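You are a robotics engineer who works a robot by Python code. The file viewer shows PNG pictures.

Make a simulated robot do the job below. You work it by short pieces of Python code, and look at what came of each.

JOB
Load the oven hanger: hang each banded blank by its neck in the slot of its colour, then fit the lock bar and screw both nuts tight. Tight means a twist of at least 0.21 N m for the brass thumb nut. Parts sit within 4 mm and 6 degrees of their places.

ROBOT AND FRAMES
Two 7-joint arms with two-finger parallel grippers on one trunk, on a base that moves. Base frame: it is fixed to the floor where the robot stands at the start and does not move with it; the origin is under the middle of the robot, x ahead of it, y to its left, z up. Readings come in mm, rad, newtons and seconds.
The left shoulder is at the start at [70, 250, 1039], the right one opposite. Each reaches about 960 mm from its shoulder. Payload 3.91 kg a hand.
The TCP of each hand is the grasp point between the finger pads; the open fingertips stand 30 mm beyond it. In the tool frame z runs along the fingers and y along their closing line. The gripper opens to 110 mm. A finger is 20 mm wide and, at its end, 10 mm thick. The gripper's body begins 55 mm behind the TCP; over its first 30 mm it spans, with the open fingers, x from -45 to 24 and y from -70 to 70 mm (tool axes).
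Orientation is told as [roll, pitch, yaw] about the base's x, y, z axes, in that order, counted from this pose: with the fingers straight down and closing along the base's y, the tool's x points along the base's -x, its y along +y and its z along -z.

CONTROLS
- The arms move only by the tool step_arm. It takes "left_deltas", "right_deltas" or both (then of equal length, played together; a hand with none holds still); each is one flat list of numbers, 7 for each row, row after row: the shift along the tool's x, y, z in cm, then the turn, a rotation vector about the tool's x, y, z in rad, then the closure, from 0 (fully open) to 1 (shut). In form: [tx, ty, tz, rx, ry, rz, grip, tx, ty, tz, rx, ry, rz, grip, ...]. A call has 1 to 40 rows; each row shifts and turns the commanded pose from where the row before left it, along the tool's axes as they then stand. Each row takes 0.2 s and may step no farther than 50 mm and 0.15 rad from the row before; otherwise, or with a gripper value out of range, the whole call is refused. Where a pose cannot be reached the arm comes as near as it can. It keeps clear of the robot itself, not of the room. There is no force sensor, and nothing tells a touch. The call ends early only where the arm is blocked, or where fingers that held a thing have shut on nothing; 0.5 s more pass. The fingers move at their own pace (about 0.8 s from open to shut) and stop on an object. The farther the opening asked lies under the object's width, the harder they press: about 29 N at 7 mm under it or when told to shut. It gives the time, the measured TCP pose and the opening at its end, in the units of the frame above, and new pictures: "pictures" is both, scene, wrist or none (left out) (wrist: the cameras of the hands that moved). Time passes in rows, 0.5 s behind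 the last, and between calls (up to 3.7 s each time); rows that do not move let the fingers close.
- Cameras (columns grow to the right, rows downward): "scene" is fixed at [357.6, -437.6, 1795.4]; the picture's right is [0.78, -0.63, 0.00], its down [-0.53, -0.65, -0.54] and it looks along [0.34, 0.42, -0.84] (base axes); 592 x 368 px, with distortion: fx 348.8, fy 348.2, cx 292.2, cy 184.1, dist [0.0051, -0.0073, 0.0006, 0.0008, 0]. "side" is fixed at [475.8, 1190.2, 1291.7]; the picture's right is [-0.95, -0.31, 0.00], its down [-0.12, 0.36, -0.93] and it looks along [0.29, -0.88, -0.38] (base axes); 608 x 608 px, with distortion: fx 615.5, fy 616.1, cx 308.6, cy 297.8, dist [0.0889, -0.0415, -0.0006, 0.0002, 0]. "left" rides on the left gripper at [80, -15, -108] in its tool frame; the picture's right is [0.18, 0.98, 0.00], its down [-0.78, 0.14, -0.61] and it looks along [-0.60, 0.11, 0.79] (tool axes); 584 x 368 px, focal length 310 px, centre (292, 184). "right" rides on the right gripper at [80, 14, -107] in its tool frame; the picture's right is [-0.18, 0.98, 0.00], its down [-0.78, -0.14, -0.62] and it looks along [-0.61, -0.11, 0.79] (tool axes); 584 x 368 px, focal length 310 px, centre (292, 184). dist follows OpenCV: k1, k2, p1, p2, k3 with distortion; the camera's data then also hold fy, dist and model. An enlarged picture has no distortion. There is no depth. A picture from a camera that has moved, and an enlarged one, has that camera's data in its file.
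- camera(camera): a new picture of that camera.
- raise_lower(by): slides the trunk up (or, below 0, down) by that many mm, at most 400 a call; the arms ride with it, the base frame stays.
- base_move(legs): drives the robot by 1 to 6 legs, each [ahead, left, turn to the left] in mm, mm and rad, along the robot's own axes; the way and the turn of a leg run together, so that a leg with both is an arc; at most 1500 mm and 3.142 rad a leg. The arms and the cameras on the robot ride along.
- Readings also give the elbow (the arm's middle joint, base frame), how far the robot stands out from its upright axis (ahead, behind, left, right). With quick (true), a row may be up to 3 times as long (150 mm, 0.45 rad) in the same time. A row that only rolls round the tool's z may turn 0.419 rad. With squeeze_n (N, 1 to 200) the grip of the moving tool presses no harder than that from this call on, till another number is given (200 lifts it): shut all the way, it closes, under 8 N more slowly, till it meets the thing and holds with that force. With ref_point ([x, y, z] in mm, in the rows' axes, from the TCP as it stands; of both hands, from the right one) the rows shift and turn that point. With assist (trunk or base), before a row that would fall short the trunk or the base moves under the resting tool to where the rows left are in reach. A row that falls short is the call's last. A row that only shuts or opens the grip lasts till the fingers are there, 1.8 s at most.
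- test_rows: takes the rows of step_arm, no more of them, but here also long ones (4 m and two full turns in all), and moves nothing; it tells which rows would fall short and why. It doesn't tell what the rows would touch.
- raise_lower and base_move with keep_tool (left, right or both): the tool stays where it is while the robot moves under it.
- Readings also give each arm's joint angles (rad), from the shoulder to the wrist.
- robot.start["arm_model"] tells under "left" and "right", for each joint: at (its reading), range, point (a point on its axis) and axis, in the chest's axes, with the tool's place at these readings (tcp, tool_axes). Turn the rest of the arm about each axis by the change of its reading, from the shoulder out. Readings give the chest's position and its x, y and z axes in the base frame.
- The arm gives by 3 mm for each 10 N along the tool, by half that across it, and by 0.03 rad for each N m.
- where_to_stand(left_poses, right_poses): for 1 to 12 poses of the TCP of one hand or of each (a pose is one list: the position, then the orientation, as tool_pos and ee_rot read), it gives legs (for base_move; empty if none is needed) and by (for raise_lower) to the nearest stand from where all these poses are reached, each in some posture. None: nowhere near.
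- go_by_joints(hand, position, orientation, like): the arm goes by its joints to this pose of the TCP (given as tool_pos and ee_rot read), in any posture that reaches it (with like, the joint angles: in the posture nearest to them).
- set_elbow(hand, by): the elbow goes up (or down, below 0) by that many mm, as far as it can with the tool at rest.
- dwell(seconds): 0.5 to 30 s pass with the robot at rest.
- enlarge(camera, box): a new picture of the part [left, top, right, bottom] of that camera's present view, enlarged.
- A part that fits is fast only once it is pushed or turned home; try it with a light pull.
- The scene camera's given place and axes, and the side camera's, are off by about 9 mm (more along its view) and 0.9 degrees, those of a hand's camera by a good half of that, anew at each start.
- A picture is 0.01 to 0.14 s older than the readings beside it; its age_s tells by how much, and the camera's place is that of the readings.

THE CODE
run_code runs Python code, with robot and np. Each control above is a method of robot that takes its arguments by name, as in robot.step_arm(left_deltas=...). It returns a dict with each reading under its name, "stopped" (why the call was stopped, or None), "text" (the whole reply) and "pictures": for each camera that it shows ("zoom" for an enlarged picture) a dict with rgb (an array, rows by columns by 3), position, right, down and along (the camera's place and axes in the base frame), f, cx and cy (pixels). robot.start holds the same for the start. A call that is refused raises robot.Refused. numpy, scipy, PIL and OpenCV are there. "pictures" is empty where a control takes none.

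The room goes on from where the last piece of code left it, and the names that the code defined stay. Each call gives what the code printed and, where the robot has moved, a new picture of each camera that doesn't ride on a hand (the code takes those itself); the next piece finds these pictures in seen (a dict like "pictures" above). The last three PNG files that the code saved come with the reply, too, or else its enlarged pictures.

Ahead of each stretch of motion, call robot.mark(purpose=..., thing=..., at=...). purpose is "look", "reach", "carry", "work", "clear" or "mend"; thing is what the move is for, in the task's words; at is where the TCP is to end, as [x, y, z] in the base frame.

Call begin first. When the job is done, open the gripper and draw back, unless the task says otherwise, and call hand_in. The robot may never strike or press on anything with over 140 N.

Request:
begin()

```text
The code runs in /workdir/runs/start0.
time_s: 0.0
left_tool_pos: [663.7, 238.3, 1160.5]
left_ee_rot: [0.001, -0.001, 0.002]
left_finger_gap: 110.1
left_joint angles: [2.007, 0.536, -1.466, 1.159, -1.34, 2.011, -2.445]
left_elbow: [389.6, 436.1, 1190.9]
right_tool_pos: [441.1, -236.6, 1189.6]
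right_ee_rot: [0.0, 0.001, 0.0]
right_finger_gap: 109.9
right_joint angles: [2.227, 0.836, -1.445, 1.829, -0.939, 2.011, -1.974]
right_elbow: [293.5, -531.6, 1214.1]
trunk travel left (down, up): [-474.0, 466.0]
robot x, y, heading: [-0.7, -0.4, -0.0]
stands out: [721.0, 290.0, 513.0, 609.0]
chest position: [4.9, -0.2, 1038.7]
chest axes: [[1.0, 0.0, -0.0039], [0.0, 1.0, 0.0002], [0.0039, -0.0002, 1.0]]
at 0 s; pictures: scene, side
```

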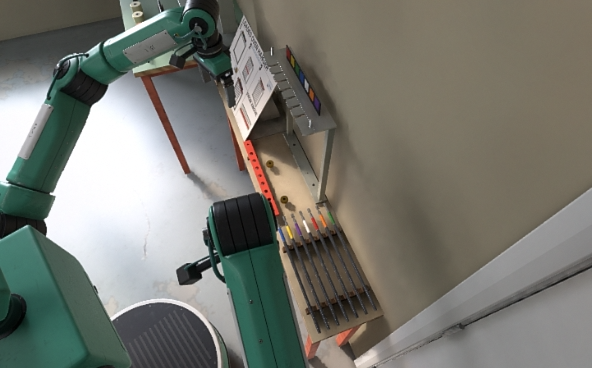

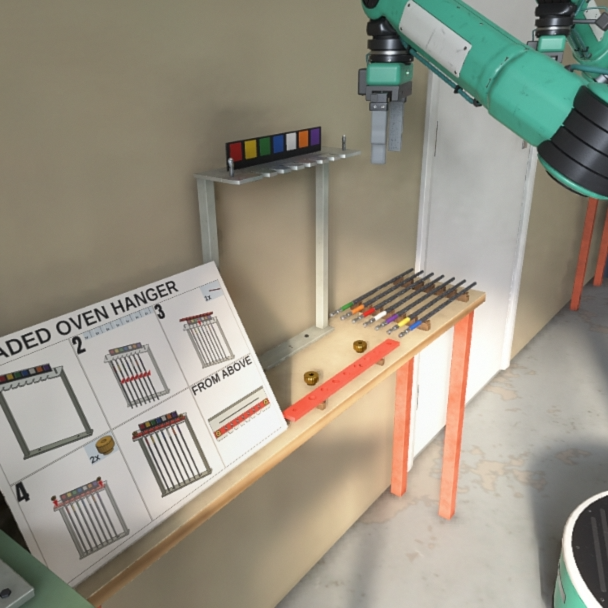

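```python
from PIL import Image
import json
print(robot.start.keys())
print(robot.start['text'] if 'text' in robot.start else '')
print(robot.start['arm_model'])
def save(p,name):
    Image.fromarray(np.asarray(p['rgb']).astype(np.uint8)).save(name)
def zoom(cam,box,name):
    r=robot.enlarge(camera=cam,box=box)
    p=r['pictures']['zoom']
    save(p,name)
    return p
z1=zoom('side',[0,250,300,600],'a.png')
z2=zoom('side',[180,100,380,220],'b.png')
z3=zoom('side',[270,250,500,430],'c.png')
print({k:(v if k!='rgb' else v.shape) for k,v in z1.items()})
print({k:(v if k!='rgb' else v.shape) for k,v in robot.start['pictures']['side'].items()})
```

```text
dict_keys(['stopped', 'text', 'time_s', 'left_tool_pos', 'left_ee_rot', 'left_finger_gap', 'left_joint angles', 'left_elbow', 'right_tool_pos', 'right_ee_rot', 'right_finger_gap', 'right_joint angles', 'right_elbow', 'trunk travel left (down, up)', 'robot x, y, heading', 'stands out', 'chest position', 'chest axes', 'pictures', 'arm_model'])
time_s: 0.0
left_tool_pos: [663.7, 238.3, 1160.5]
left_ee_rot: [0.001, -0.001, 0.002]
left_finger_gap: 110.1
left_joint angles: [2.007, 0.536, -1.466, 1.159, -1.34, 2.011, -2.445]
left_elbow: [389.6, 436.1, 1190.9]
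right_tool_pos: [441.1, -236.6, 1189.6]
right_ee_rot: [0.0, 0.001, 0.0]
right_finger_gap: 109.9
right_joint angles: [2.227, 0.836, -1.445, 1.829, -0.939, 2.011, -1.974]
right_elbow: [293.5, -531.6, 1214.1]
trunk travel left (down, up): [-474.0, 466.0]
robot x, y, heading: [-0.7, -0.4, -0.0]
stands out: [721.0, 290.0, 513.0, 609.0]
chest position: [4.9, -0.2, 1038.7]
chest axes: [[1.0, 0.0, -0.0039], [0.0, 1.0, 0.0002], [0.0039, -0.0002, 1.0]]
{'left': {'at': [2.00643, 0.53529, -1.4659, 1.15872, -1.34006, 2.01132, -2.44521], 'range': [[-1.15192, 2.96706], [-0.40143, 2.56563], [-2.56563, 2.56563], [0.03491, 2.51327], [-2.86234, 2.86234], [-2.00713, 2.00713], [-3.00197, 3.00197]], 'point': [[65.9, 174.7, 0.5], [65.9, 250.3, 0.5], [159.3, 311.5, 44.4], [385.6, 437.2, 153.1], [478.4, 384.8, 208.4], [652.4, 239.0, 316.9], [652.8, 239.0, 261.9]], 'axis': [[0.0, -1.0, 0.0002], [-0.4256, 0.0002, 0.9049], [-0.7784, -0.5102, -0.3659], [0.4715, -0.0902, -0.8772], [-0.6916, 0.5794, -0.4313], [0.6405, 0.7679, 0.0046], [-0.0071, 0.0, 1.0]], 'slides': [False, False, False, False, False, False, False], 'tcp': [653.7, 239.0, 126.9], 'tool_axes': [[-1.0, -0.0011, -0.0071], [-0.0011, 1.0, 0.0], [0.0071, 0.0, -1.0]]}, 'right': {'at': [2.22756, 0.83601, -1.44443, 1.82858, -0.93969, 2.01044, -1.97397], 'range': [[-1.15192, 2.96706], [-0.40143, 2.56563], [-2.56563, 2.56563], [0.03491, 2.51327], [-2.86234, 2.86234], [-2.00713, 2.00713], [-3.00197, 3.00197]], 'point': [[65.9, -174.1, 0.6], [65.9, -249.7, 0.7], [129.5, -338.8, 50.0], [287.8, -533.2, 176.3], [342.3, -445.6, 237.7], [430.9, -236.1, 345.4], [431.3, -236.1, 290.4]], 'axis': [[0.0, -1.0, 0.0002], [0.6136, -0.0002, -0.7896], [0.5294, -0.7418, 0.4116], [-0.6826, -0.0843, 0.7259], [0.3522, 0.8324, 0.4278], [-0.9198, 0.3924, -0.0065], [0.0069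, -0.0003, -1.0]], 'slides': [False, False, False, False, False, False, False], 'tcp': [432.2, -236.2, 155.4], 'tool_axes': [[-1.0, 0.0001, -0.0069], [0.0001, 1.0, -0.0003], [0.0069, -0.0003, -1.0]]}}
{'position': array([ 475.8, 1190.2, 1291.7]), 'right': array([-0.9499, -0.3127,  0.    ]), 'down': array([-0.1184,  0.3597, -0.9255]), 'along': array([ 0.2894, -0.8791, -0.3787]), 'f': 1086.5, 'cx': 542.8, 'cy': 84.2, 'age_s': 0.087, 'rgb': (608, 608, 3)}
{'position': array([ 475.8, 1190.2, 1291.7]), 'right': array([-0.9499, -0.3127,  0.    ]), 'down': array([-0.1184,  0.3597, -0.9255]), 'along': array([ 0.2894, -0.8791, -0.3787]), 'f': 615.5, 'cx': 308.6, 'cy': 297.8, 'fy': 616.1, 'dist': array([ 0.0889, -0.0415, -0.0006,  0.0002,  0.    ]), 'model': 'radial', 'age_s': 0.087, 'rgb': (608, 608, 3)}
at 0 s; pictures: a.png, b.png, c.png
```

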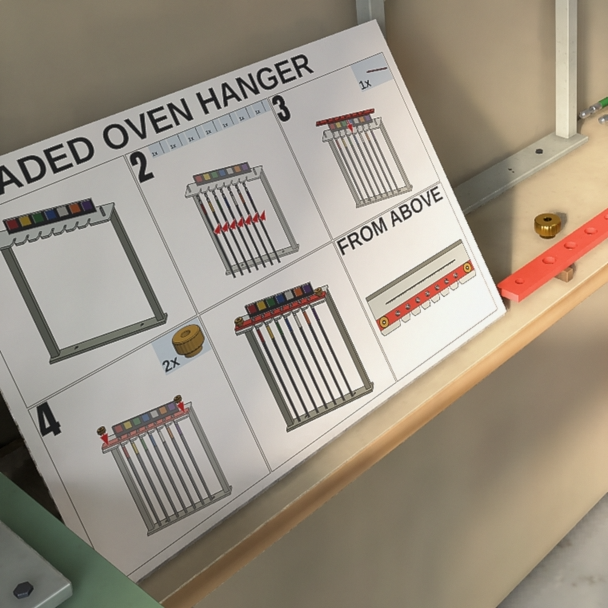

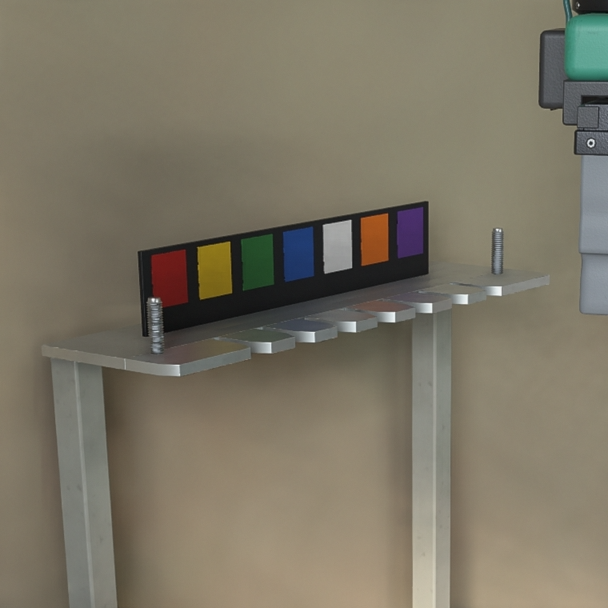

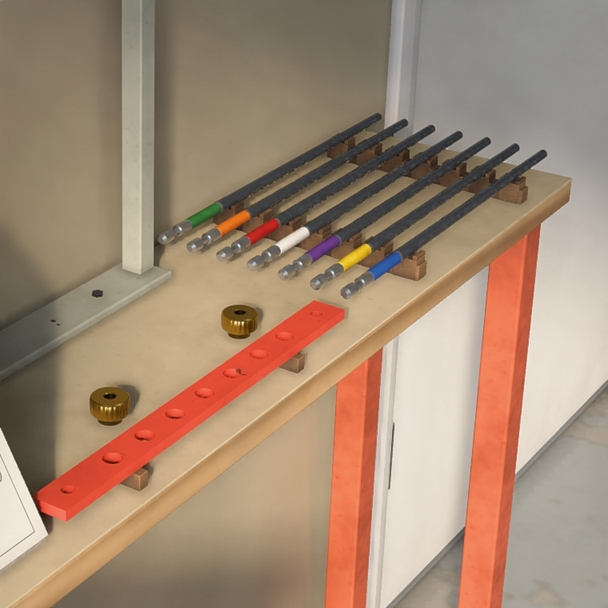

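```python
z=zoom('side',[180,340,300,460],'a.png')
z=zoom('side',[65,300,185,420],'b.png')
z=zoom('side',[320,280,430,350],'c.png')
```

```text
at 0 s; pictures: a.png, b.png, c.png
```

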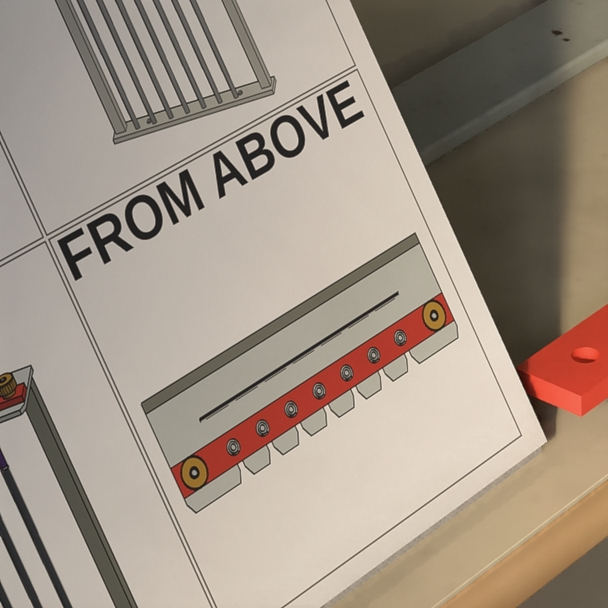

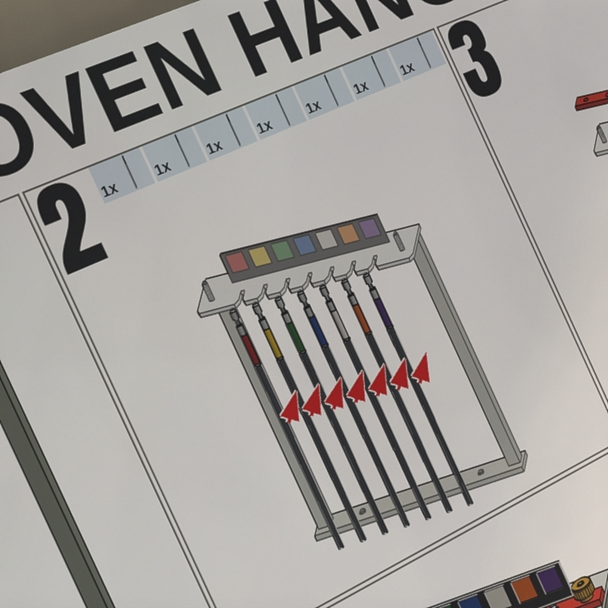

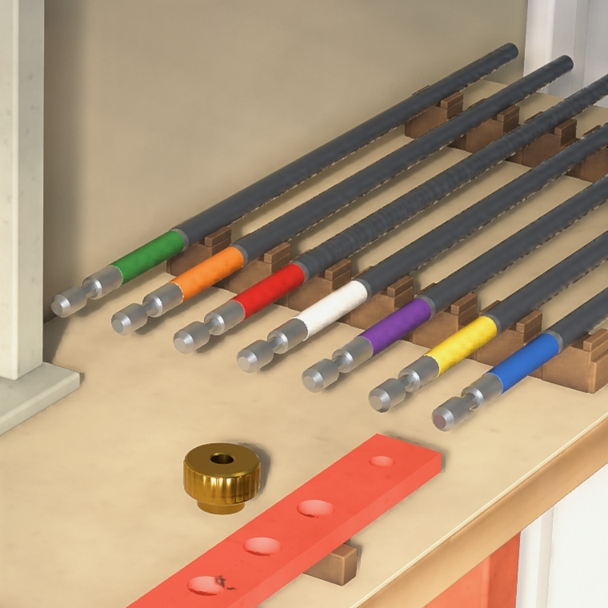

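```python
z=zoom('scene',[250,35,350,145],'a.png')
z=zoom('scene',[230,130,340,230],'b.png')
z=zoom('scene',[270,195,390,345],'c.png')
print({k:(v if k!='rgb' else v.shape) for k,v in z.items()})
```

```text
{'position': array([ 357.6, -437.6, 1795.4]), 'right': array([ 0.7765, -0.6301,  0.    ]), 'down': array([-0.5288, -0.6516, -0.5439]), 'along': array([ 0.3427,  0.4223, -0.8392]), 'f': 867.6, 'cx': 202.1, 'cy': -27.3, 'age_s': 0.049, 'rgb': (373, 592, 3)}
at 0 s; pictures: a.png, b.png, c.png
```

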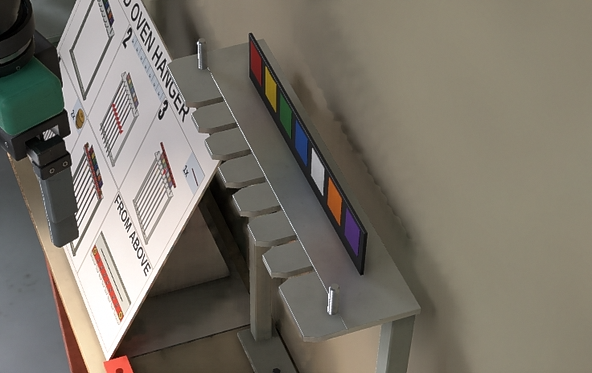

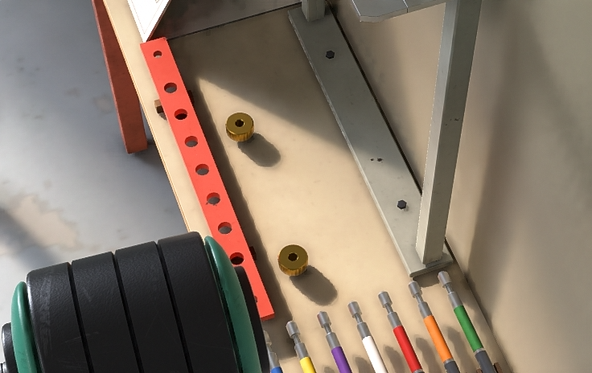

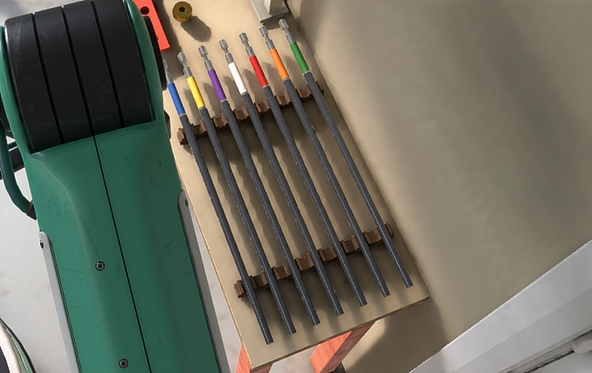

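```python
pl=robot.camera(camera='left')['pictures']['left']
pr=robot.camera(camera='right')['pictures']['right']
save(pl,'a.png'); save(pr,'b.png')
print({k:(v if k!='rgb' else v.shape) for k,v in pl.items()})
print({k:(v if k!='rgb' else v.shape) for k,v in pr.items()})
```

```text
{'position': array([ 582. ,  223.1, 1267.4]), 'right': array([-0.1796,  0.9837,  0.001 ]), 'down': array([0.7762, 0.141 , 0.6145]), 'along': array([ 0.6043,  0.1112, -0.7889]), 'f': 309.8, 'cx': 292.0, 'cy': 184.0, 'age_s': 0.044, 'rgb': (368, 584, 3)}
{'position': array([ 360.7, -224.1, 1299.1]), 'right': array([0.1782, 0.984 , 0.0016]), 'down': array([ 0.7753, -0.1414,  0.6156]), 'along': array([ 0.606 , -0.1084, -0.7881]), 'f': 309.8, 'cx': 292.0, 'cy': 184.0, 'age_s': 0.017, 'rgb': (368, 584, 3)}
at 0 s; pictures: a.png, b.png
```

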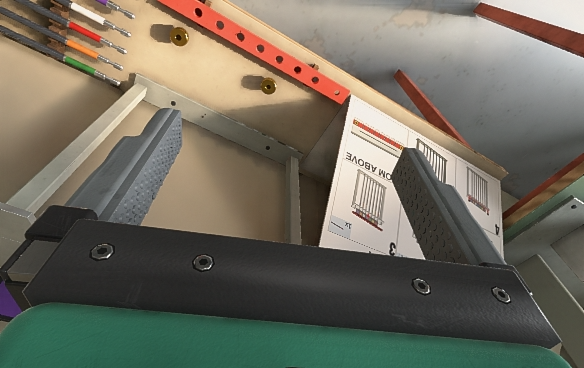

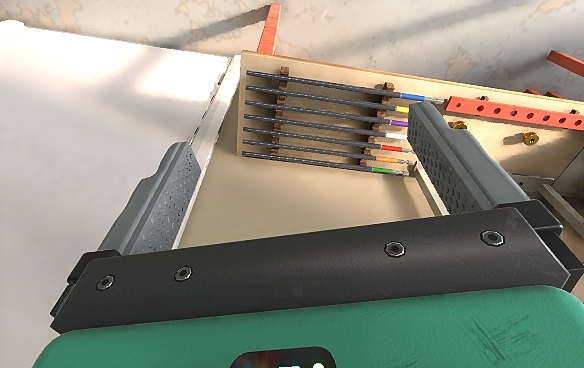

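```python
import cv2
Z={}
def zs(cam,box,key,name):
    p=zoom(cam,box,name); Z[key]=p; p['cam']=cam
    return p
def ray(p,u,v):
    if 'dist' in p:
        K=np.array([[p['f'],0,p['cx']],[0,p.get('fy',p['f']),p['cy']],[0,0,1]])
        x,y=cv2.undistortPoints(np.array([[[u,v]]],float),K,np.array(p['dist']))[0,0]
    else:
        x=(u-p['cx'])/p['f']; y=(v-p['cy'])/p['f']
    d=np.array(p['along'])+x*np.array(p['right'])+y*np.array(p['down'])
    return np.array(p['position'],float), d/np.linalg.norm(d)
def tri(obs):
    A=np.zeros((3,3));b=np.zeros(3);R=[]
    for p,u,v in obs:
        o,d=ray(p,u,v);M=np.eye(3)-np.outer(d,d);A+=M;b+=M@o;R.append((o,M))
    X=np.linalg.solve(A,b)
    return X,[round(float(np.linalg.norm(M@(X-o))),1) for o,M in R]
def onz(p,u,v,z):
    o,d=ray(p,u,v); return o+d*(z-o[2])/d[2]
def proj(p,X):
    d=np.array(X)-p['position']; z=d@p['along']
    return np.array([p['cx']+p['f']*(d@p['right'])/z,p['cy']+p['f']*(d@p['down'])/z])
np.set_printoptions(precision=2,suppress=True,linewidth=150)
zs('left',[40,0,220,115],'L0a','a.png')
zs('left',[190,0,370,115],'L0b','b.png')
zs('right',[400,70,584,186],'R0a','c.png');
```

```text
at 0 s; pictures: a.png, b.png, c.png
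```

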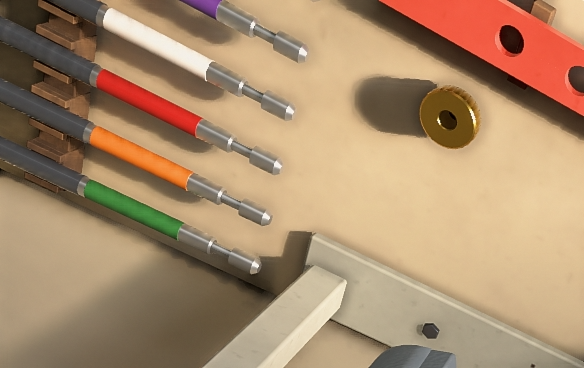

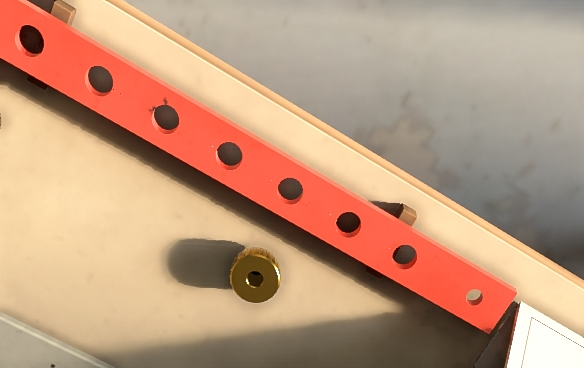

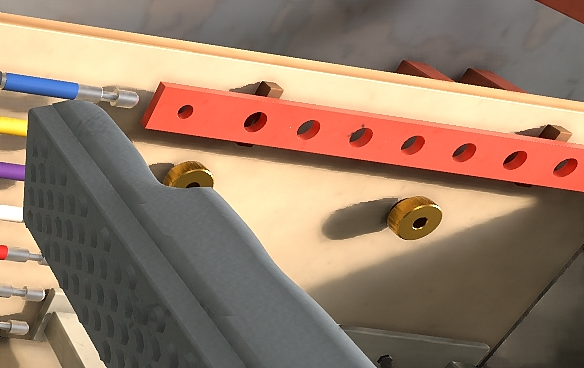

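```python
zs('right',[235,60,425,180],'R0b','a.png')
zs('side',[275,325,405,430],'S0a','b.png')
zs('side',[385,255,490,340],'S0b','c.png');
```

```text
at 0 s; pictures: a.png, b.png, c.png
```

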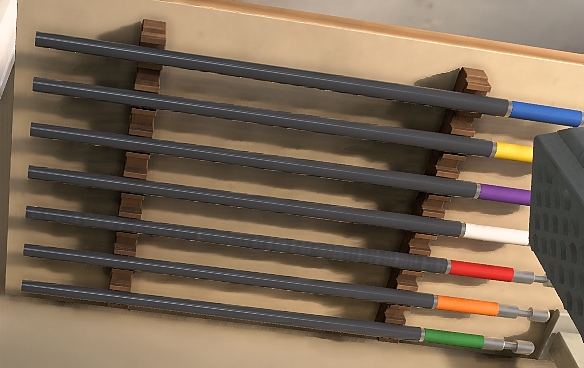

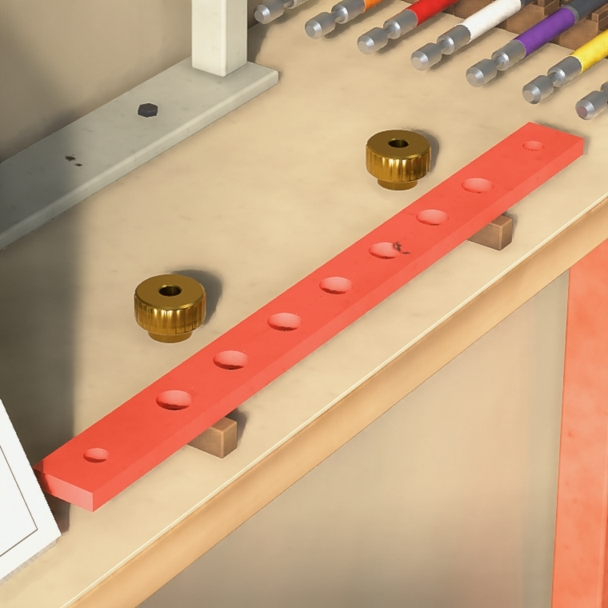

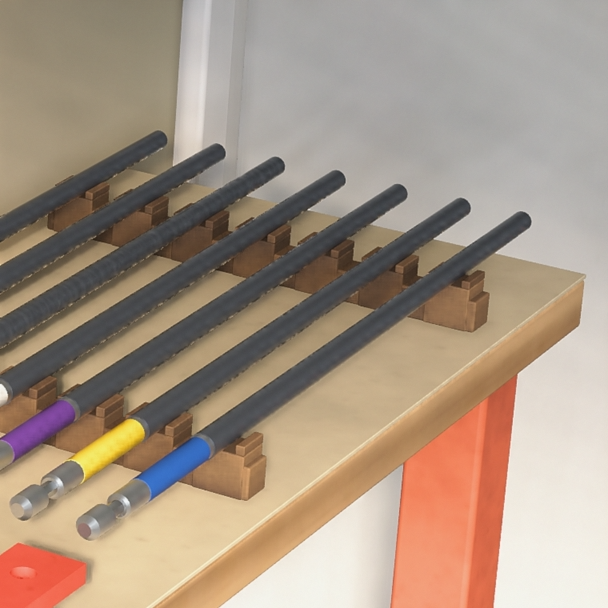

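```python
zs('side',[190,120,290,220],'S0c','a.png')
zs('side',[270,105,370,205],'S0d','b.png')
zs('scene',[255,78,355,140],'C0a','c.png');
```

```text
at 0 s; pictures: a.png, b.png, c.png
```

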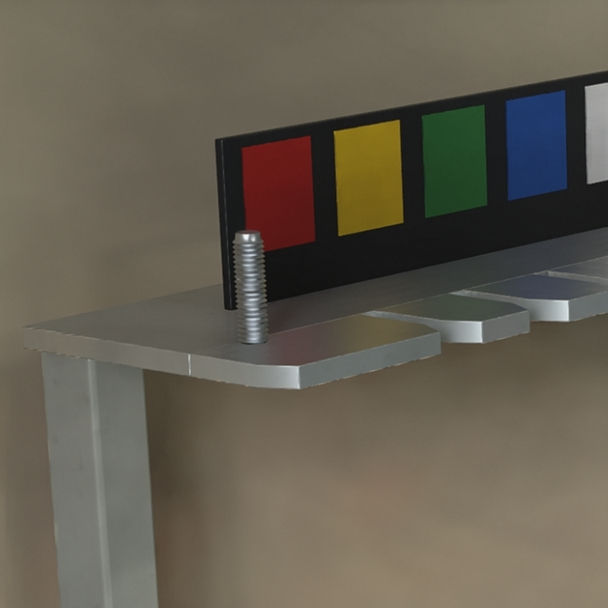

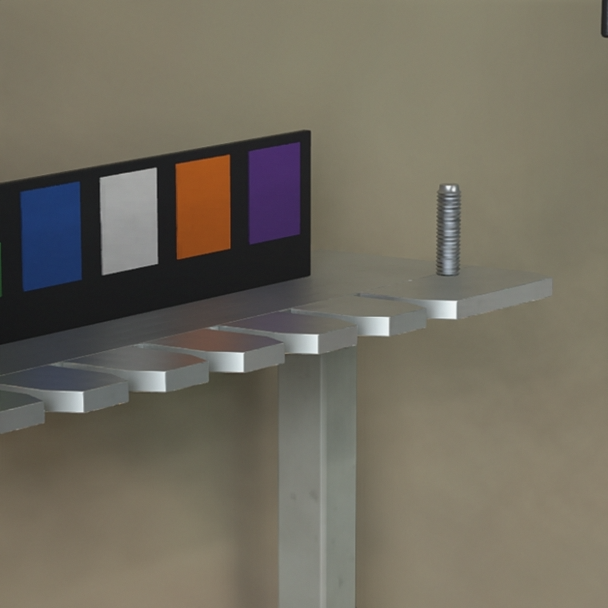

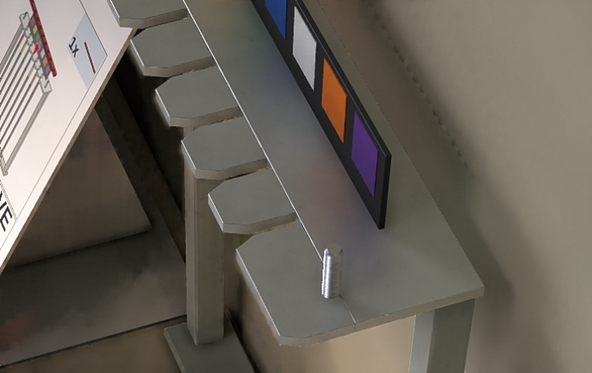

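```python
zs('scene',[235,40,335,102],'C0b','a.png')
zs('scene',[215,135,335,210],'C0c','b.png')
zs('scene',[255,190,355,252],'C0d','c.png');
```

```text
at 0 s; pictures: a.png, b.png, c.png
```

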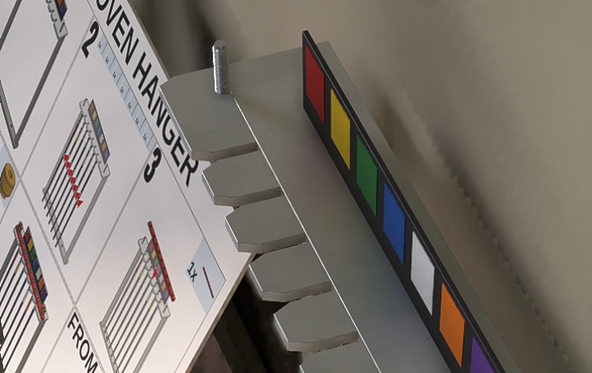

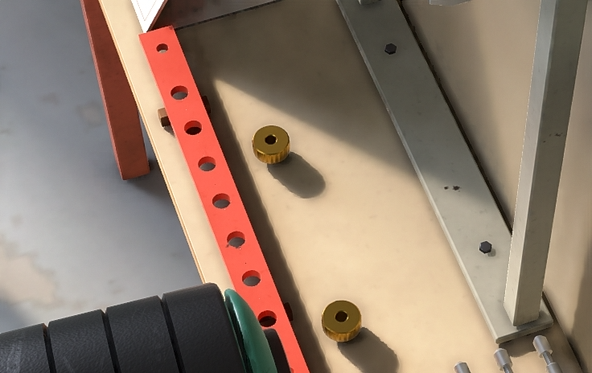

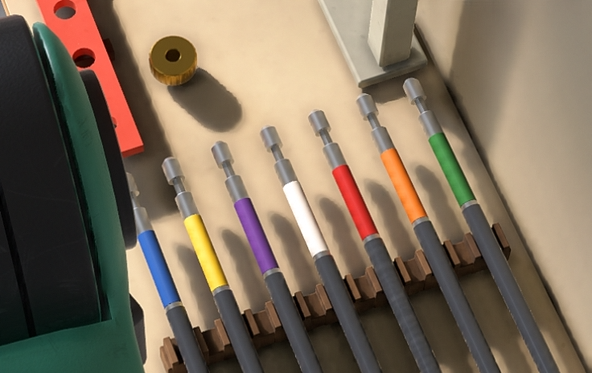

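```python
zs('scene',[295,285,395,347],'C0e','a.png')
zs('side',[320,270,420,370],'S0e','b.png')
zs('left',[110,60,310,186],'L0c','c.png');
```

```text
at 0 s; pictures: a.png, b.png, c.png
```

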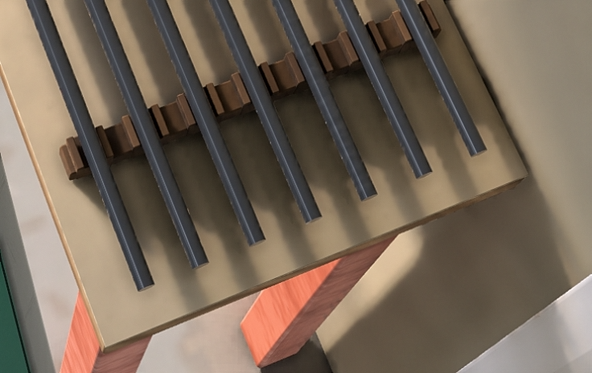

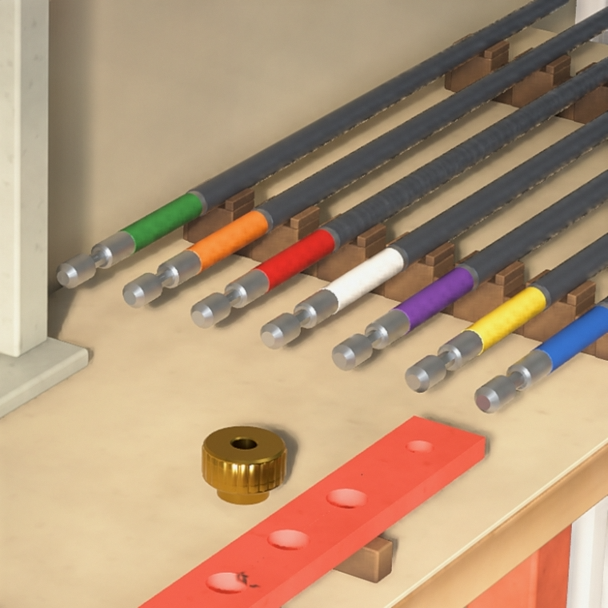

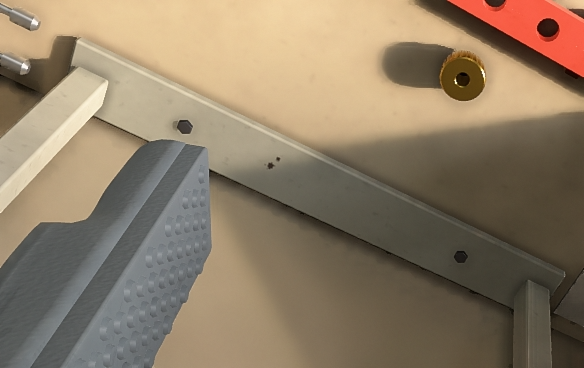

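```python
from scipy.optimize import least_squares
from scipy.spatial.transform import Rotation as Rot
OBS=[]
def add(key,**kw):
    for n,(u,v) in kw.items(): OBS.append((n,key,u,v))
add('S0a',e0=(533,145),h1=(477,185),h2=(432,216),h3=(385,250),h4=(336,285),h5=(284,321),h6=(230,359),h7=(174,399),e1=(96,455),nA=(398,143),nB=(169,290),b1=(148,108))
add('L0b',h1=(31,40),h2=(100,80),h3=(166,118),h4=(229,155),h5=(290,190),h6=(348,224),h7=(405,256),e1=(474,297),nB=(255,279))
add('R0a',e0=(185,112),h1=(255,122),h2=(308,130),h3=(361,137),h4=(413,145),h5=(464,153),h6=(515,160),h7=(566,168),nB=(420,223))
add('C0c',e1=(162,48),h7=(179,93),h6=(193,128),h5=(207,163),h4=(221,201),h3=(236,239),h2=(251,278),h1=(267,319),nA=(341,316),nB=(271,139),b1=(485,246),b2=(390,47))
add('L0a',nA=(447,121),b1=(431,331))
add('L0c',b1=(185,127),b2=(461,257))
add('C0d',nA=(173,56))
add('S0c',sLt=(248,233),sLb=(255,341),cTL=(219,139),cBL=(230,309))
add('C0b',sLt=(220,43),sLb=(223,92),cTL=(305,31),cBL=(306,105))
add('S0d',sRt=(449,185),sRb=(448,273),cTR=(308,130),cBR=(310,275))
add('C0a',sRt=(334,248),sRb=(330,294),cTR=(389,153),cBR=(382,228))
add('R0b',t_blue=(36,39),t_yellow=(33,84),t_purple=(31,129),t_white=(28,172),t_red=(26,212),t_orange=(24,250),t_green=(22,286))
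add('C0e',t_blue=(146,287),t_yellow=(200,264),t_purple=(257,241),t_white=(313,219),t_red=(369,196),t_orange=(424,174),t_green=(479,151))
add('S0b',t_green=(159,139),t_orange=(217,152),t_red=(276,165),t_white=(337,179),t_purple=(399,193),t_yellow=(461,207),t_blue=(522,221))
add('S0e',H_green=(66,276),H_orange=(132,295),H_red=(202,315),H_white=(271,336),H_purple=(343,357),H_yellow=(416,379),H_blue=(486,400))
add('L0a',H_green=(260,268),H_orange=(270,220),H_red=(281,168),H_white=(294,114),H_purple=(306,56))
add('C0d',H_green=(409,81),H_orange=(363,96),H_red=(315,113),H_white=(267,129),H_purple=(218,144),H_yellow=(169,160))
add('R0a',H_blue=(138,100))
CAMS=['scene','side','left','right']
corr={c:np.zeros(6) for c in CAMS}
def fix(p,c=None):
    c=corr[p['cam']] if c is None else c
    Rm=np.array([p['right'],p['down'],p['along']],float).T
    R2=Rm@Rot.from_rotvec(c[3:]).as_matrix()
    q=dict(p); q['position']=np.array(p['position'])+Rm@c[:3]; q['right'],q['down'],q['along']=R2.T
    return q
PT={}
def BA(extra=None,verbose=True):
    names=sorted({o[0] for o in OBS if len({x[1] for x in OBS if x[0]==o[0]})>1})
    X0=[PT[n] if n in PT else tri([(Z[k],u,v) for m,k,u,v in OBS if m==n])[0] for n in names]
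    idx={n:i for i,n in enumerate(names)}
    ob=[o for o in OBS if o[0] in idx]
    def res(x):
        cs={c:x[6*i:6*i+6] for i,c in enumerate(CAMS)}
        P=x[24:].reshape(-1,3)
        F={k:fix(Z[k],cs[Z[k]['cam']]) for k in {o[1] for o in ob}}
        r=[(proj(F[k],P[idx[n]])-[u,v])/1.5 for n,k,u,v in ob]
        r=list(np.concatenate(r))
        for c in CAMS:
            s=1 if c in('scene','side') else 0.55
            r+=list(cs[c]/(s*np.array([5,5,8,.009,.009,.009])))
        if extra: r+=list(extra({n:P[i] for n,i in idx.items()},cs))
        return np.array(r)
    s=least_squares(res,np.concatenate([np.concatenate([corr[c] for c in CAMS]),np.ravel(X0)]),loss='soft_l1',x_scale='jac')
    for i,c in enumerate(CAMS): corr[c]=s.x[6*i:6*i+6]
    cov=np.linalg.inv(s.jac.T@s.jac); sd=np.sqrt(np.diag(cov))
    for n,i in idx.items():
        PT[n]=s.x[24+3*i:27+3*i]
        if verbose: print(n,PT[n],'sd',sd[24+3*i:27+3*i],[ (o[1],round(float(np.linalg.norm(s.fun[2*j:2*j+2])*1.5),1)) for j,o in enumerate(ob) if o[0]==n])
    for i,c in enumerate(CAMS): print(c,corr[c][:3],np.degrees(corr[c][3:]),'sd',sd[6*i:6*i+3],np.degrees(sd[6*i+3:6*i+6]))
BA()
```

```text
H_blue [660.5   19.87 721.77] sd [3.39 3.13 4.32] [('S0e', 0.3), ('R0a', 0.5)]
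H_green [829.72 -39.94 720.65] sd [3.9  3.46 4.66] [('S0e', 0.4), ('L0a', 0.7), ('C0d', 0.2)]
H_orange [801.57 -30.47 720.81] sd [3.8  3.41 4.61] [('S0e', 0.5), ('L0a', 0.2), ('C0d', 0.6)]
H_purple [715.68  -1.07 720.98] sd [3.53 3.28 4.48] [('S0e', 0.5), ('L0a', 0.3), ('C0d', 0.6)]
H_red [772.54 -20.96 720.79] sd [3.7  3.36 4.56] [('S0e', 0.6), ('L0a', 0.6), ('C0d', 0.5)]
H_white [744.28 -10.98 720.63] sd [3.61 3.32 4.52] [('S0e', 0.5), ('L0a', 0.8), ('C0d', 0.6)]
H_yellow [687.3    8.9  720.94] sd [3.46 3.29 4.45] [('S0e', 0.3), ('C0d', 0.6)]
b1 [858.24  47.57 706.56] sd [3.98 3.43 4.71] [('S0a', 0.5), ('C0c', 0.8), ('L0a', 0.4), ('L0c', 0.5)]
b2 [922.99 237.4  708.65] sd [4.55 3.71 5.52] [('C0c', 0.0), ('L0c', 0.0)]
cBL [ 917.57  268.77 1098.48] sd [3.7  3.56 3.22] [('S0c', 0.6), ('C0b', 1.5)]
cBR [ 833.51   25.4  1098.35] sd [3.42 3.24 3.19] [('S0d', 0.7), ('C0a', 1.0)]
cTL [ 917.99  268.39 1143.14] sd [3.69 3.59 3.16] [('S0c', 0.4), ('C0b', 0.9)]
cTR [ 834.09   25.93 1143.48] sd [3.42 3.28 3.12] [('S0d', 0.7), ('C0a', 1.1)]
e0 [677.09  51.99 716.79] sd [3.43 3.16 4.35] [('S0a', 0.0), ('R0a', 0.0)]
e1 [778.65 346.4  716.28] sd [3.68 3.6  4.37] [('S0a', 0.6), ('L0b', 1.0), ('C0c', 0.4)]
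h1 [692.2   96.67 716.43] sd [3.44 3.15 4.35] [('S0a', 0.7), ('L0b', 1.2), ('R0a', 0.3), ('C0c', 0.4)]
h2 [704.02 130.83 716.79] sd [3.45 3.18 4.34] [('S0a', 0.7), ('L0b', 1.1), ('R0a', 0.4), ('C0c', 0.1)]
h3 [715.75 165.09 716.51] sd [3.47 3.21 4.34] [('S0a', 0.7), ('L0b', 0.7), ('R0a', 0.3), ('C0c', 0.3)]
h4 [727.62 199.22 716.45] sd [3.5  3.26 4.34] [('S0a', 0.3), ('L0b', 0.4), ('R0a', 0.3), ('C0c', 0.2)]
h5 [739.66 233.41 716.53] sd [3.53 3.32 4.35] [('S0a', 0.2), ('L0b', 0.5), ('R0a', 0.1), ('C0c', 0.5)]
h6 [751.46 267.47 716.43] sd [3.57 3.39 4.36] [('S0a', 0.4), ('L0b', 0.3), ('R0a', 0.5), ('C0c', 0.4)]
h7 [763.06 301.9  716.61] sd [3.61 3.48 4.38] [('S0a', 0.1), ('L0b', 0.2), ('R0a', 0.3), ('C0c', 0.6)]
nA [735.21  64.47 715.06] sd [3.56 3.25 4.47] [('S0a', 0.4), ('C0c', 1.0), ('L0a', 0.9), ('C0d', 0.8)]
nB [791.37 221.42 715.16] sd [3.68 3.37 4.43] [('S0a', 0.1), ('L0b', 0.3), ('R0a', 0.5), ('C0c', 0.4)]
sLb [ 892.9   305.66 1098.09] sd [3.62 3.61 3.16] [('S0c', 0.5), ('C0b', 1.1)]
sLt [ 892.98  306.45 1126.01] sd [3.61 3.63 3.12] [('S0c', 0.1), ('C0b', 0.1)]
sRb [ 791.13   11.36 1098.38] sd [3.3  3.27 3.15] [('S0d', 1.2), ('C0a', 2.0)]
sRt [ 791.48   11.54 1126.06] sd [3.28 3.2  3.09] [('S0d', 0.2), ('C0a', 0.2)]
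t_blue [ 535.71 -345.14  720.52] sd [3.61 4.08 4.98] [('R0b', 0.6), ('C0e', 0.3), ('S0b', 0.2)]
t_green [ 704.95 -403.14  720.75] sd [4.02 4.49 5.18] [('R0b', 0.3), ('C0e', 0.1), ('S0b', 0.1)]
t_orange [ 676.3  -393.44  720.69] sd [3.93 4.42 5.14] [('R0b', 0.2), ('C0e', 0.4), ('S0b', 0.5)]
t_purple [ 590.83 -363.86  720.77] sd [3.71 4.2  5.03] [('R0b', 0.1), ('C0e', 0.4), ('S0b', 0.3)]
t_red [ 647.9  -383.62  720.84] sd [3.85 4.34 5.1 ] [('R0b', 0.3), ('C0e', 0.3), ('S0b', 0.5)]
t_white [ 619.26 -373.91  720.72] sd [3.77 4.27 5.07] [('R0b', 0.3), ('C0e', 0.4), ('S0b', 0.2)]
t_yellow [ 562.6  -354.17  720.75] sd [3.65 4.14 5.  ] [('R0b', 0.4), ('C0e', 0.2), ('S0b', 0.1)]
scene [ 2.06  0.26 14.65] [-0.39  0.15  0.3 ] sd [4.41 4.11 5.23] [0.22 0.23 0.22]
side [ 3.44  1.   -1.4 ] [-0.12 -0.21  0.29] sd [4.7  4.36 6.45] [0.21 0.2  0.24]
left [ 1.51 -0.07 -0.66] [0.09 0.1  0.14] sd [2.8  2.45 3.12] [0.26 0.25 0.19]
right [-1.13  1.29 -0.26] [-0.24 -0.36  0.16] sd [2.79 2.78 3.27] [0.3  0.26 0.18]
at 0 s; pictures: none, as the robot has not moved
```

```python
def setframe():
    global O,U,N,UP,RT
    O=(PT['sLb']+PT['sRb']+PT['sLt']+PT['sRt'])/4; O[2]=0
    U=PT['sLb']+PT['sLt']-PT['sRb']-PT['sRt']; U[2]=0; U/=np.linalg.norm(U)
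    UP=np.array([0,0,1.]); N=np.cross(U,UP); RT=np.array([N,U,UP]).T
setframe()
def T(X): return RT.T@(np.array(X)-O)
def W(t): return O+RT@np.array(t,float)
print(O,U,N,np.degrees(np.arctan2(N[1],N[0])))
for n in PT: print(n,T(PT[n]))
def F(k): return fix(Z[k])
print('table corner front', T(tri([(F('S0b'),586,274),(F('C0e'),103,347)])[0]))
print('table corner back', T(onz(F('C0e'),527,176,697)))
zs('scene',[300,230,480,368],'C0f','a.png')
zs('side',[380,180,500,300],'S0f','b.png')
zs('right',[150,40,400,240],'R0c','c.png');
```

```text
[842.12 158.75   0.  ] [0.33 0.95 0.  ] [ 0.95 -0.33  0.  ] -19.033726229458807
H_blue [-126.4  -190.52  721.77]
H_green [  53.08 -191.88  720.65]
H_orange [  23.38 -192.1   720.81]
H_purple [ -67.4  -192.32  720.98]
H_red [  -7.18 -192.58  720.79]
H_white [ -37.14 -192.37  720.63]
H_yellow [ -97.5  -192.15  720.94]
b1 [ 51.49 -99.85 706.56]
b2 [ 50.8  100.72 708.65]
cBL [  35.45  128.61 1098.48]
cBR [  35.35 -128.87 1098.35]
cTL [  35.96  128.39 1143.14]
cTR [  35.73 -128.18 1143.48]
e0 [-121.2  -154.75  716.79]
e1 [-121.2   156.68  716.28]
h1 [-121.48 -107.58  716.43]
h2 [-121.45  -71.43  716.79]
h3 [-121.54  -35.23  716.51]
h4 [-121.44    0.92  716.45]
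h5 [-121.21   37.15  716.53]
h6 [-121.17   73.21  716.43]
h7 [-121.42  109.54  716.61]
nA [ -70.32 -124.    715.06]
nB [-68.42  42.69 715.16]
sLb [   0.09  155.44 1098.09]
sLt [  -0.09  156.21 1126.01]
sRb [  -0.14 -155.96 1098.38]
sRt [   0.14 -155.68 1126.06]
t_blue [-125.33 -576.27  720.52]
t_green [  53.57 -575.91  720.75]
t_orange [  23.33 -576.08  720.69]
t_purple [ -67.12 -575.99  720.77]
t_red [  -6.73 -576.06  720.84]
t_white [ -36.96 -576.22  720.72]
t_yellow [ -96.97 -576.04  720.75]
table corner front [-151.88 -590.89  696.89]
table corner back [  77.55 -592.02  697.  ]
at 0 s; pictures: a.png, b.png, c.png
```

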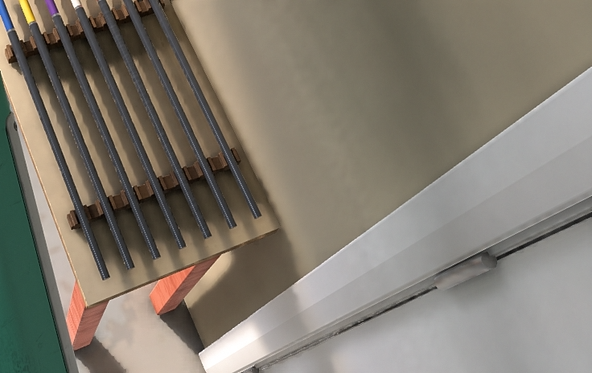

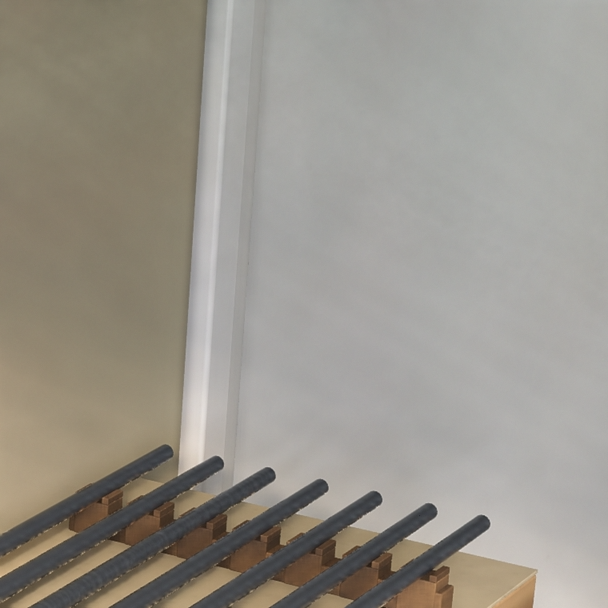

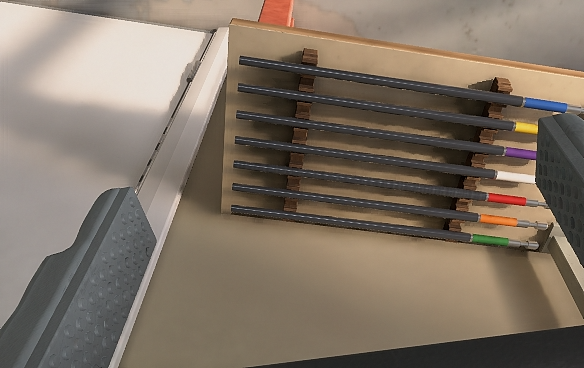

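```python
def plane(p,a,b):
    o,d1=ray(p,*a);_,d2=ray(p,*b);n=np.cross(d1,d2);n/=np.linalg.norm(n);return n,n@o
pls=[plane(F('S0f'),(207,0),(178,470)),plane(F('C0f'),(592,67),(203,349)),plane(F('R0c'),(121,368),(222,85))]
for z in (300,700,1000):
    for pr_ in ((0,1),(0,2)):
        A=np.array([pls[i][0][:2] for i in pr_]);b=np.array([pls[i][1]-pls[i][0][2]*z for i in pr_])
        print('wall',T(np.r_[np.linalg.solve(A,b),z]))
print('wall foot',T(onz(F('C0f'),205,348,0)),T(onz(F('C0f'),186,305,0)))
# plate outline
for k,pts in (('C0a',[(484,287),(357,323),(324,337),(279,337),(236,250),(257,236),(299,219),(297,212),(250,227),(221,222),(208,194),(228,181),(269,167),(266,160),(222,173),(194,169),(182,140)]),('C0b',[(160,84),(192,150),(220,151),(256,142),(259,149),(218,160),(201,173),(213,195),(241,197),(280,187),(327,42)])):
    for uv in pts: print(k,uv,T(onz(F(k),*uv,1098.3)))
def onplane(p,u,v,axis,val):
    o,d=ray(p,u,v); ot=T(o); dt=RT.T@d; return ot+dt*(val-ot[axis])/dt[axis]
print('thickness',onplane(F('S0c'),299,366,0,-33),onplane(F('S0c'),300,389,0,-33))
# blank profile red in L0a
for uv in [(281,168),(274,165),(252,156),(231,145),(228,143),(199,128),(100,78),(92,74),(263,149),(255,168),(243,146),(239,154)]: print(uv,T(onz(F('L0a'),*uv,720.8)))
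sp=dict(robot.start['pictures']['side']);sp['cam']='side';sp=fix(sp)
cp=dict(robot.start['pictures']['scene']);cp['cam']='scene';cp=fix(cp)
print('poster top',[ (T(x[0]),x[1]) for x in [tri([(sp,214,261),(cp,277,85)]),tri([(sp,288,427),(cp,245,139)])]])
zs('left',[95,35,140,63],'L0d','a.png')
zs('scene',[262,62,312,93],'C0g','b.png')
zs('side',[290,360,335,395],'S0g','c.png');
```

```text
wall [  79.52 -642.98  300.  ]
wall [  82.26 -648.34  300.  ]
wall [  80.74 -644.26  700.  ]
wall [  80.94 -644.65  700.  ]
wall [  81.65 -645.21 1000.  ]
wall [  79.95 -641.88 1000.  ]
wall foot [  79.95 -642.33    0.  ] [  78.58 -570.14    0.  ]
C0a (484, 287) [  64.22 -176.64 1098.3 ]
C0a (357, 323) [   3.87 -176.39 1098.3 ]
C0a (324, 337) [ -12.55 -178.77 1098.3 ]
C0a (279, 337) [ -30.81 -171.98 1098.3 ]
C0a (236, 250) [ -30.43 -118.06 1098.3 ]
C0a (257, 236) [ -18.63 -113.43 1098.3 ]
C0a (299, 219) [   2.82 -110.35 1098.3 ]
C0a (297, 212) [   3.55 -106.03 1098.3 ]
C0a (250, 227) [ -19.63 -107.23 1098.3 ]
C0a (221, 222) [ -30.79  -99.81 1098.3 ]
C0a (208, 194) [ -30.31  -81.52 1098.3 ]
C0a (228, 181) [ -18.93  -77.05 1098.3 ]
C0a (269, 167) [   1.83  -75.31 1098.3 ]
C0a (266, 160) [   2.15  -70.66 1098.3 ]
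C0a (222, 173) [ -19.74  -71.36 1098.3 ]
C0a (194, 169) [ -30.9   -64.49 1098.3 ]
C0a (182, 140) [ -29.76  -45.04 1098.3 ]
C0b (160, 84) [ -28.95  171.88 1098.3 ]
C0b (192, 150) [ -29.61  116.78 1098.3 ]
C0b (220, 151) [ -16.63  111.13 1098.3 ]
C0b (256, 142) [   2.63  111.33 1098.3 ]
C0b (259, 149) [   2.29  105.72 1098.3 ]
C0b (218, 160) [ -19.76  104.98 1098.3 ]
C0b (201, 173) [ -30.84   98.62 1098.3 ]
C0b (213, 195) [ -30.42   80.97 1098.3 ]
C0b (241, 197) [ -17.91   74.74 1098.3 ]
C0b (280, 187) [   2.65   74.99 1098.3 ]
C0b (327, 42) [  63.96  174.09 1098.3 ]
thickness [ -33.    174.16 1098.78] [ -33.    174.21 1093.  ]
(281, 168) [  -7.1  -192.33  720.8 ]
(274, 165) [  -6.85 -195.82  720.8 ]
(252, 156) [  -5.86 -206.69  720.8 ]
(231, 145) [  -6.16 -217.17  720.8 ]
(228, 143) [  -6.42 -218.69  720.8 ]
(199, 128) [  -6.72 -232.89  720.8 ]
(100, 78) [  -7.13 -279.5   720.8 ]
(92, 74) [  -7.14 -283.15  720.8 ]
(263, 149) [ -12.22 -202.38  720.8 ]
(255, 168) [  -0.44 -204.2   720.8 ]
(243, 146) [  -8.68 -211.67  720.8 ]
(239, 154) [  -3.59 -212.76  720.8 ]
poster top [(array([ 20.27, 182.11, 957.53]), [5.5, 5.5]), (array([-127.56,  192.05,  706.54]), [5.3, 5.3])]
at 0 s; pictures: a.png, b.png, c.png
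```

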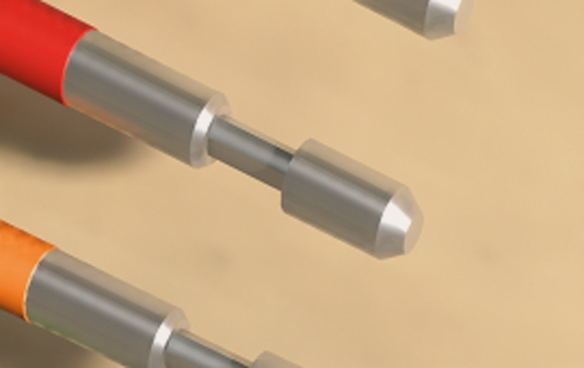

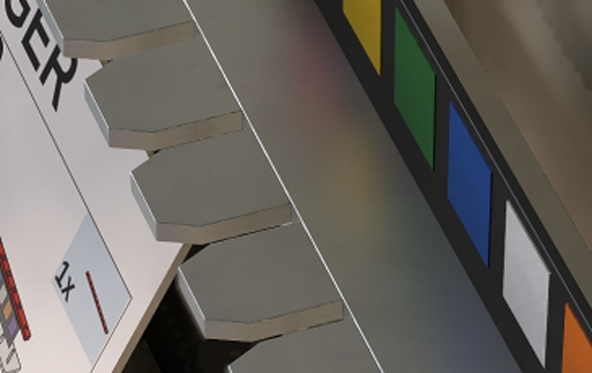

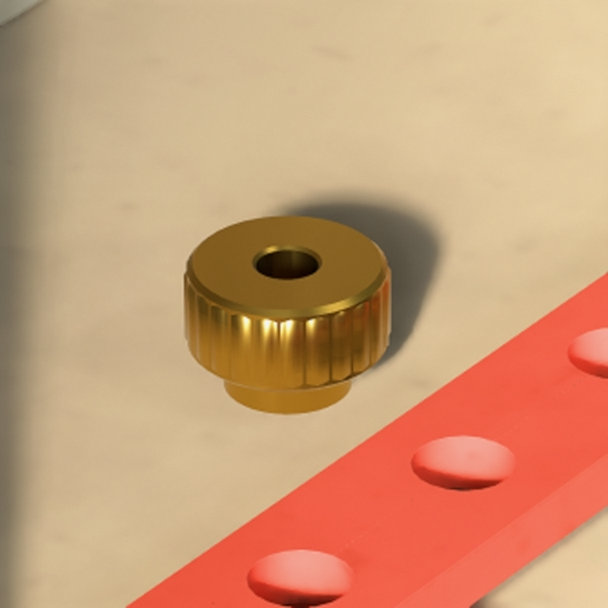

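```python
for uv in [(414,229),(390,222),(298,174),(218,133),(207,128),(84,68),(314,138),(283,208),(260,133),(243,174),(150,60),(115,131)]: print(uv,T(onz(F('L0d'),*uv,720.8)))
p=F('S0g'); d=(PT['nB']-p['position'])@p['along']; s=d/p['f']; print('nut dia',(392-183)*s,'collar',(352-224)*s,'hole',(321-253)*s)
for z in (715,713,703,702,697,696): print(z,proj(p,[PT['nB'][0],PT['nB'][1],z]))
d=(PT['h6']-p['position'])@p['along']; print('hole',(516-411)*d/p['f'])
for uv in [(529,121),(584,136),(93,493),(34,467)]: print(T(onz(F('S0a'),*uv,716.5)))
print(onplane(F('S0a'),93,512,0,-134))
p=F('S0a'); print('small hole',(110-83)*((PT['e1']-p['position'])@p['along'])/p['f'])
zs('side',[330,10,450,175],'G0','a.png')
zs('scene',[160,10,260,115],'G1','b.png')
zs('side',[500,0,608,108],'G2','c.png');
```

```text
(414, 229) [  -7.43 -191.83  720.8 ]
(390, 222) [  -6.8  -194.71  720.8 ]
(298, 174) [  -7.09 -206.17  720.8 ]
(218, 133) [  -7.25 -215.98  720.8 ]
(207, 128) [  -7.19 -217.31  720.8 ]
(84, 68) [  -7.05 -232.1   720.8 ]
(314, 138) [ -12.6  -205.21  720.8 ]
(283, 208) [  -1.84 -207.06  720.8 ]
(260, 133) [  -9.86 -211.32  720.8 ]
(243, 174) [  -3.65 -212.31  720.8 ]
(150, 60) [ -12.11 -225.    720.8 ]
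(115, 131) [  -1.09 -227.45  720.8 ]
nut dia 29.225957382154647 collar 17.89915093261146 hole 9.508923932949838
715 [285.   262.57]
713 [285.06 275.11]
703 [285.39 337.57]
702 [285.42 343.79]
697 [285.58 374.85]
696 [285.61 381.05]
hole 14.019370663948367
[-107.18 -175.07  716.5 ]
[-134.58 -176.54  716.5 ]
[-136.16  176.95  716.5 ]
[-108.66  176.61  716.5 ]
[-134.    174.47  706.34]
small hole 9.820501520226705
at 0 s; pictures: a.png, b.png, c.png
```

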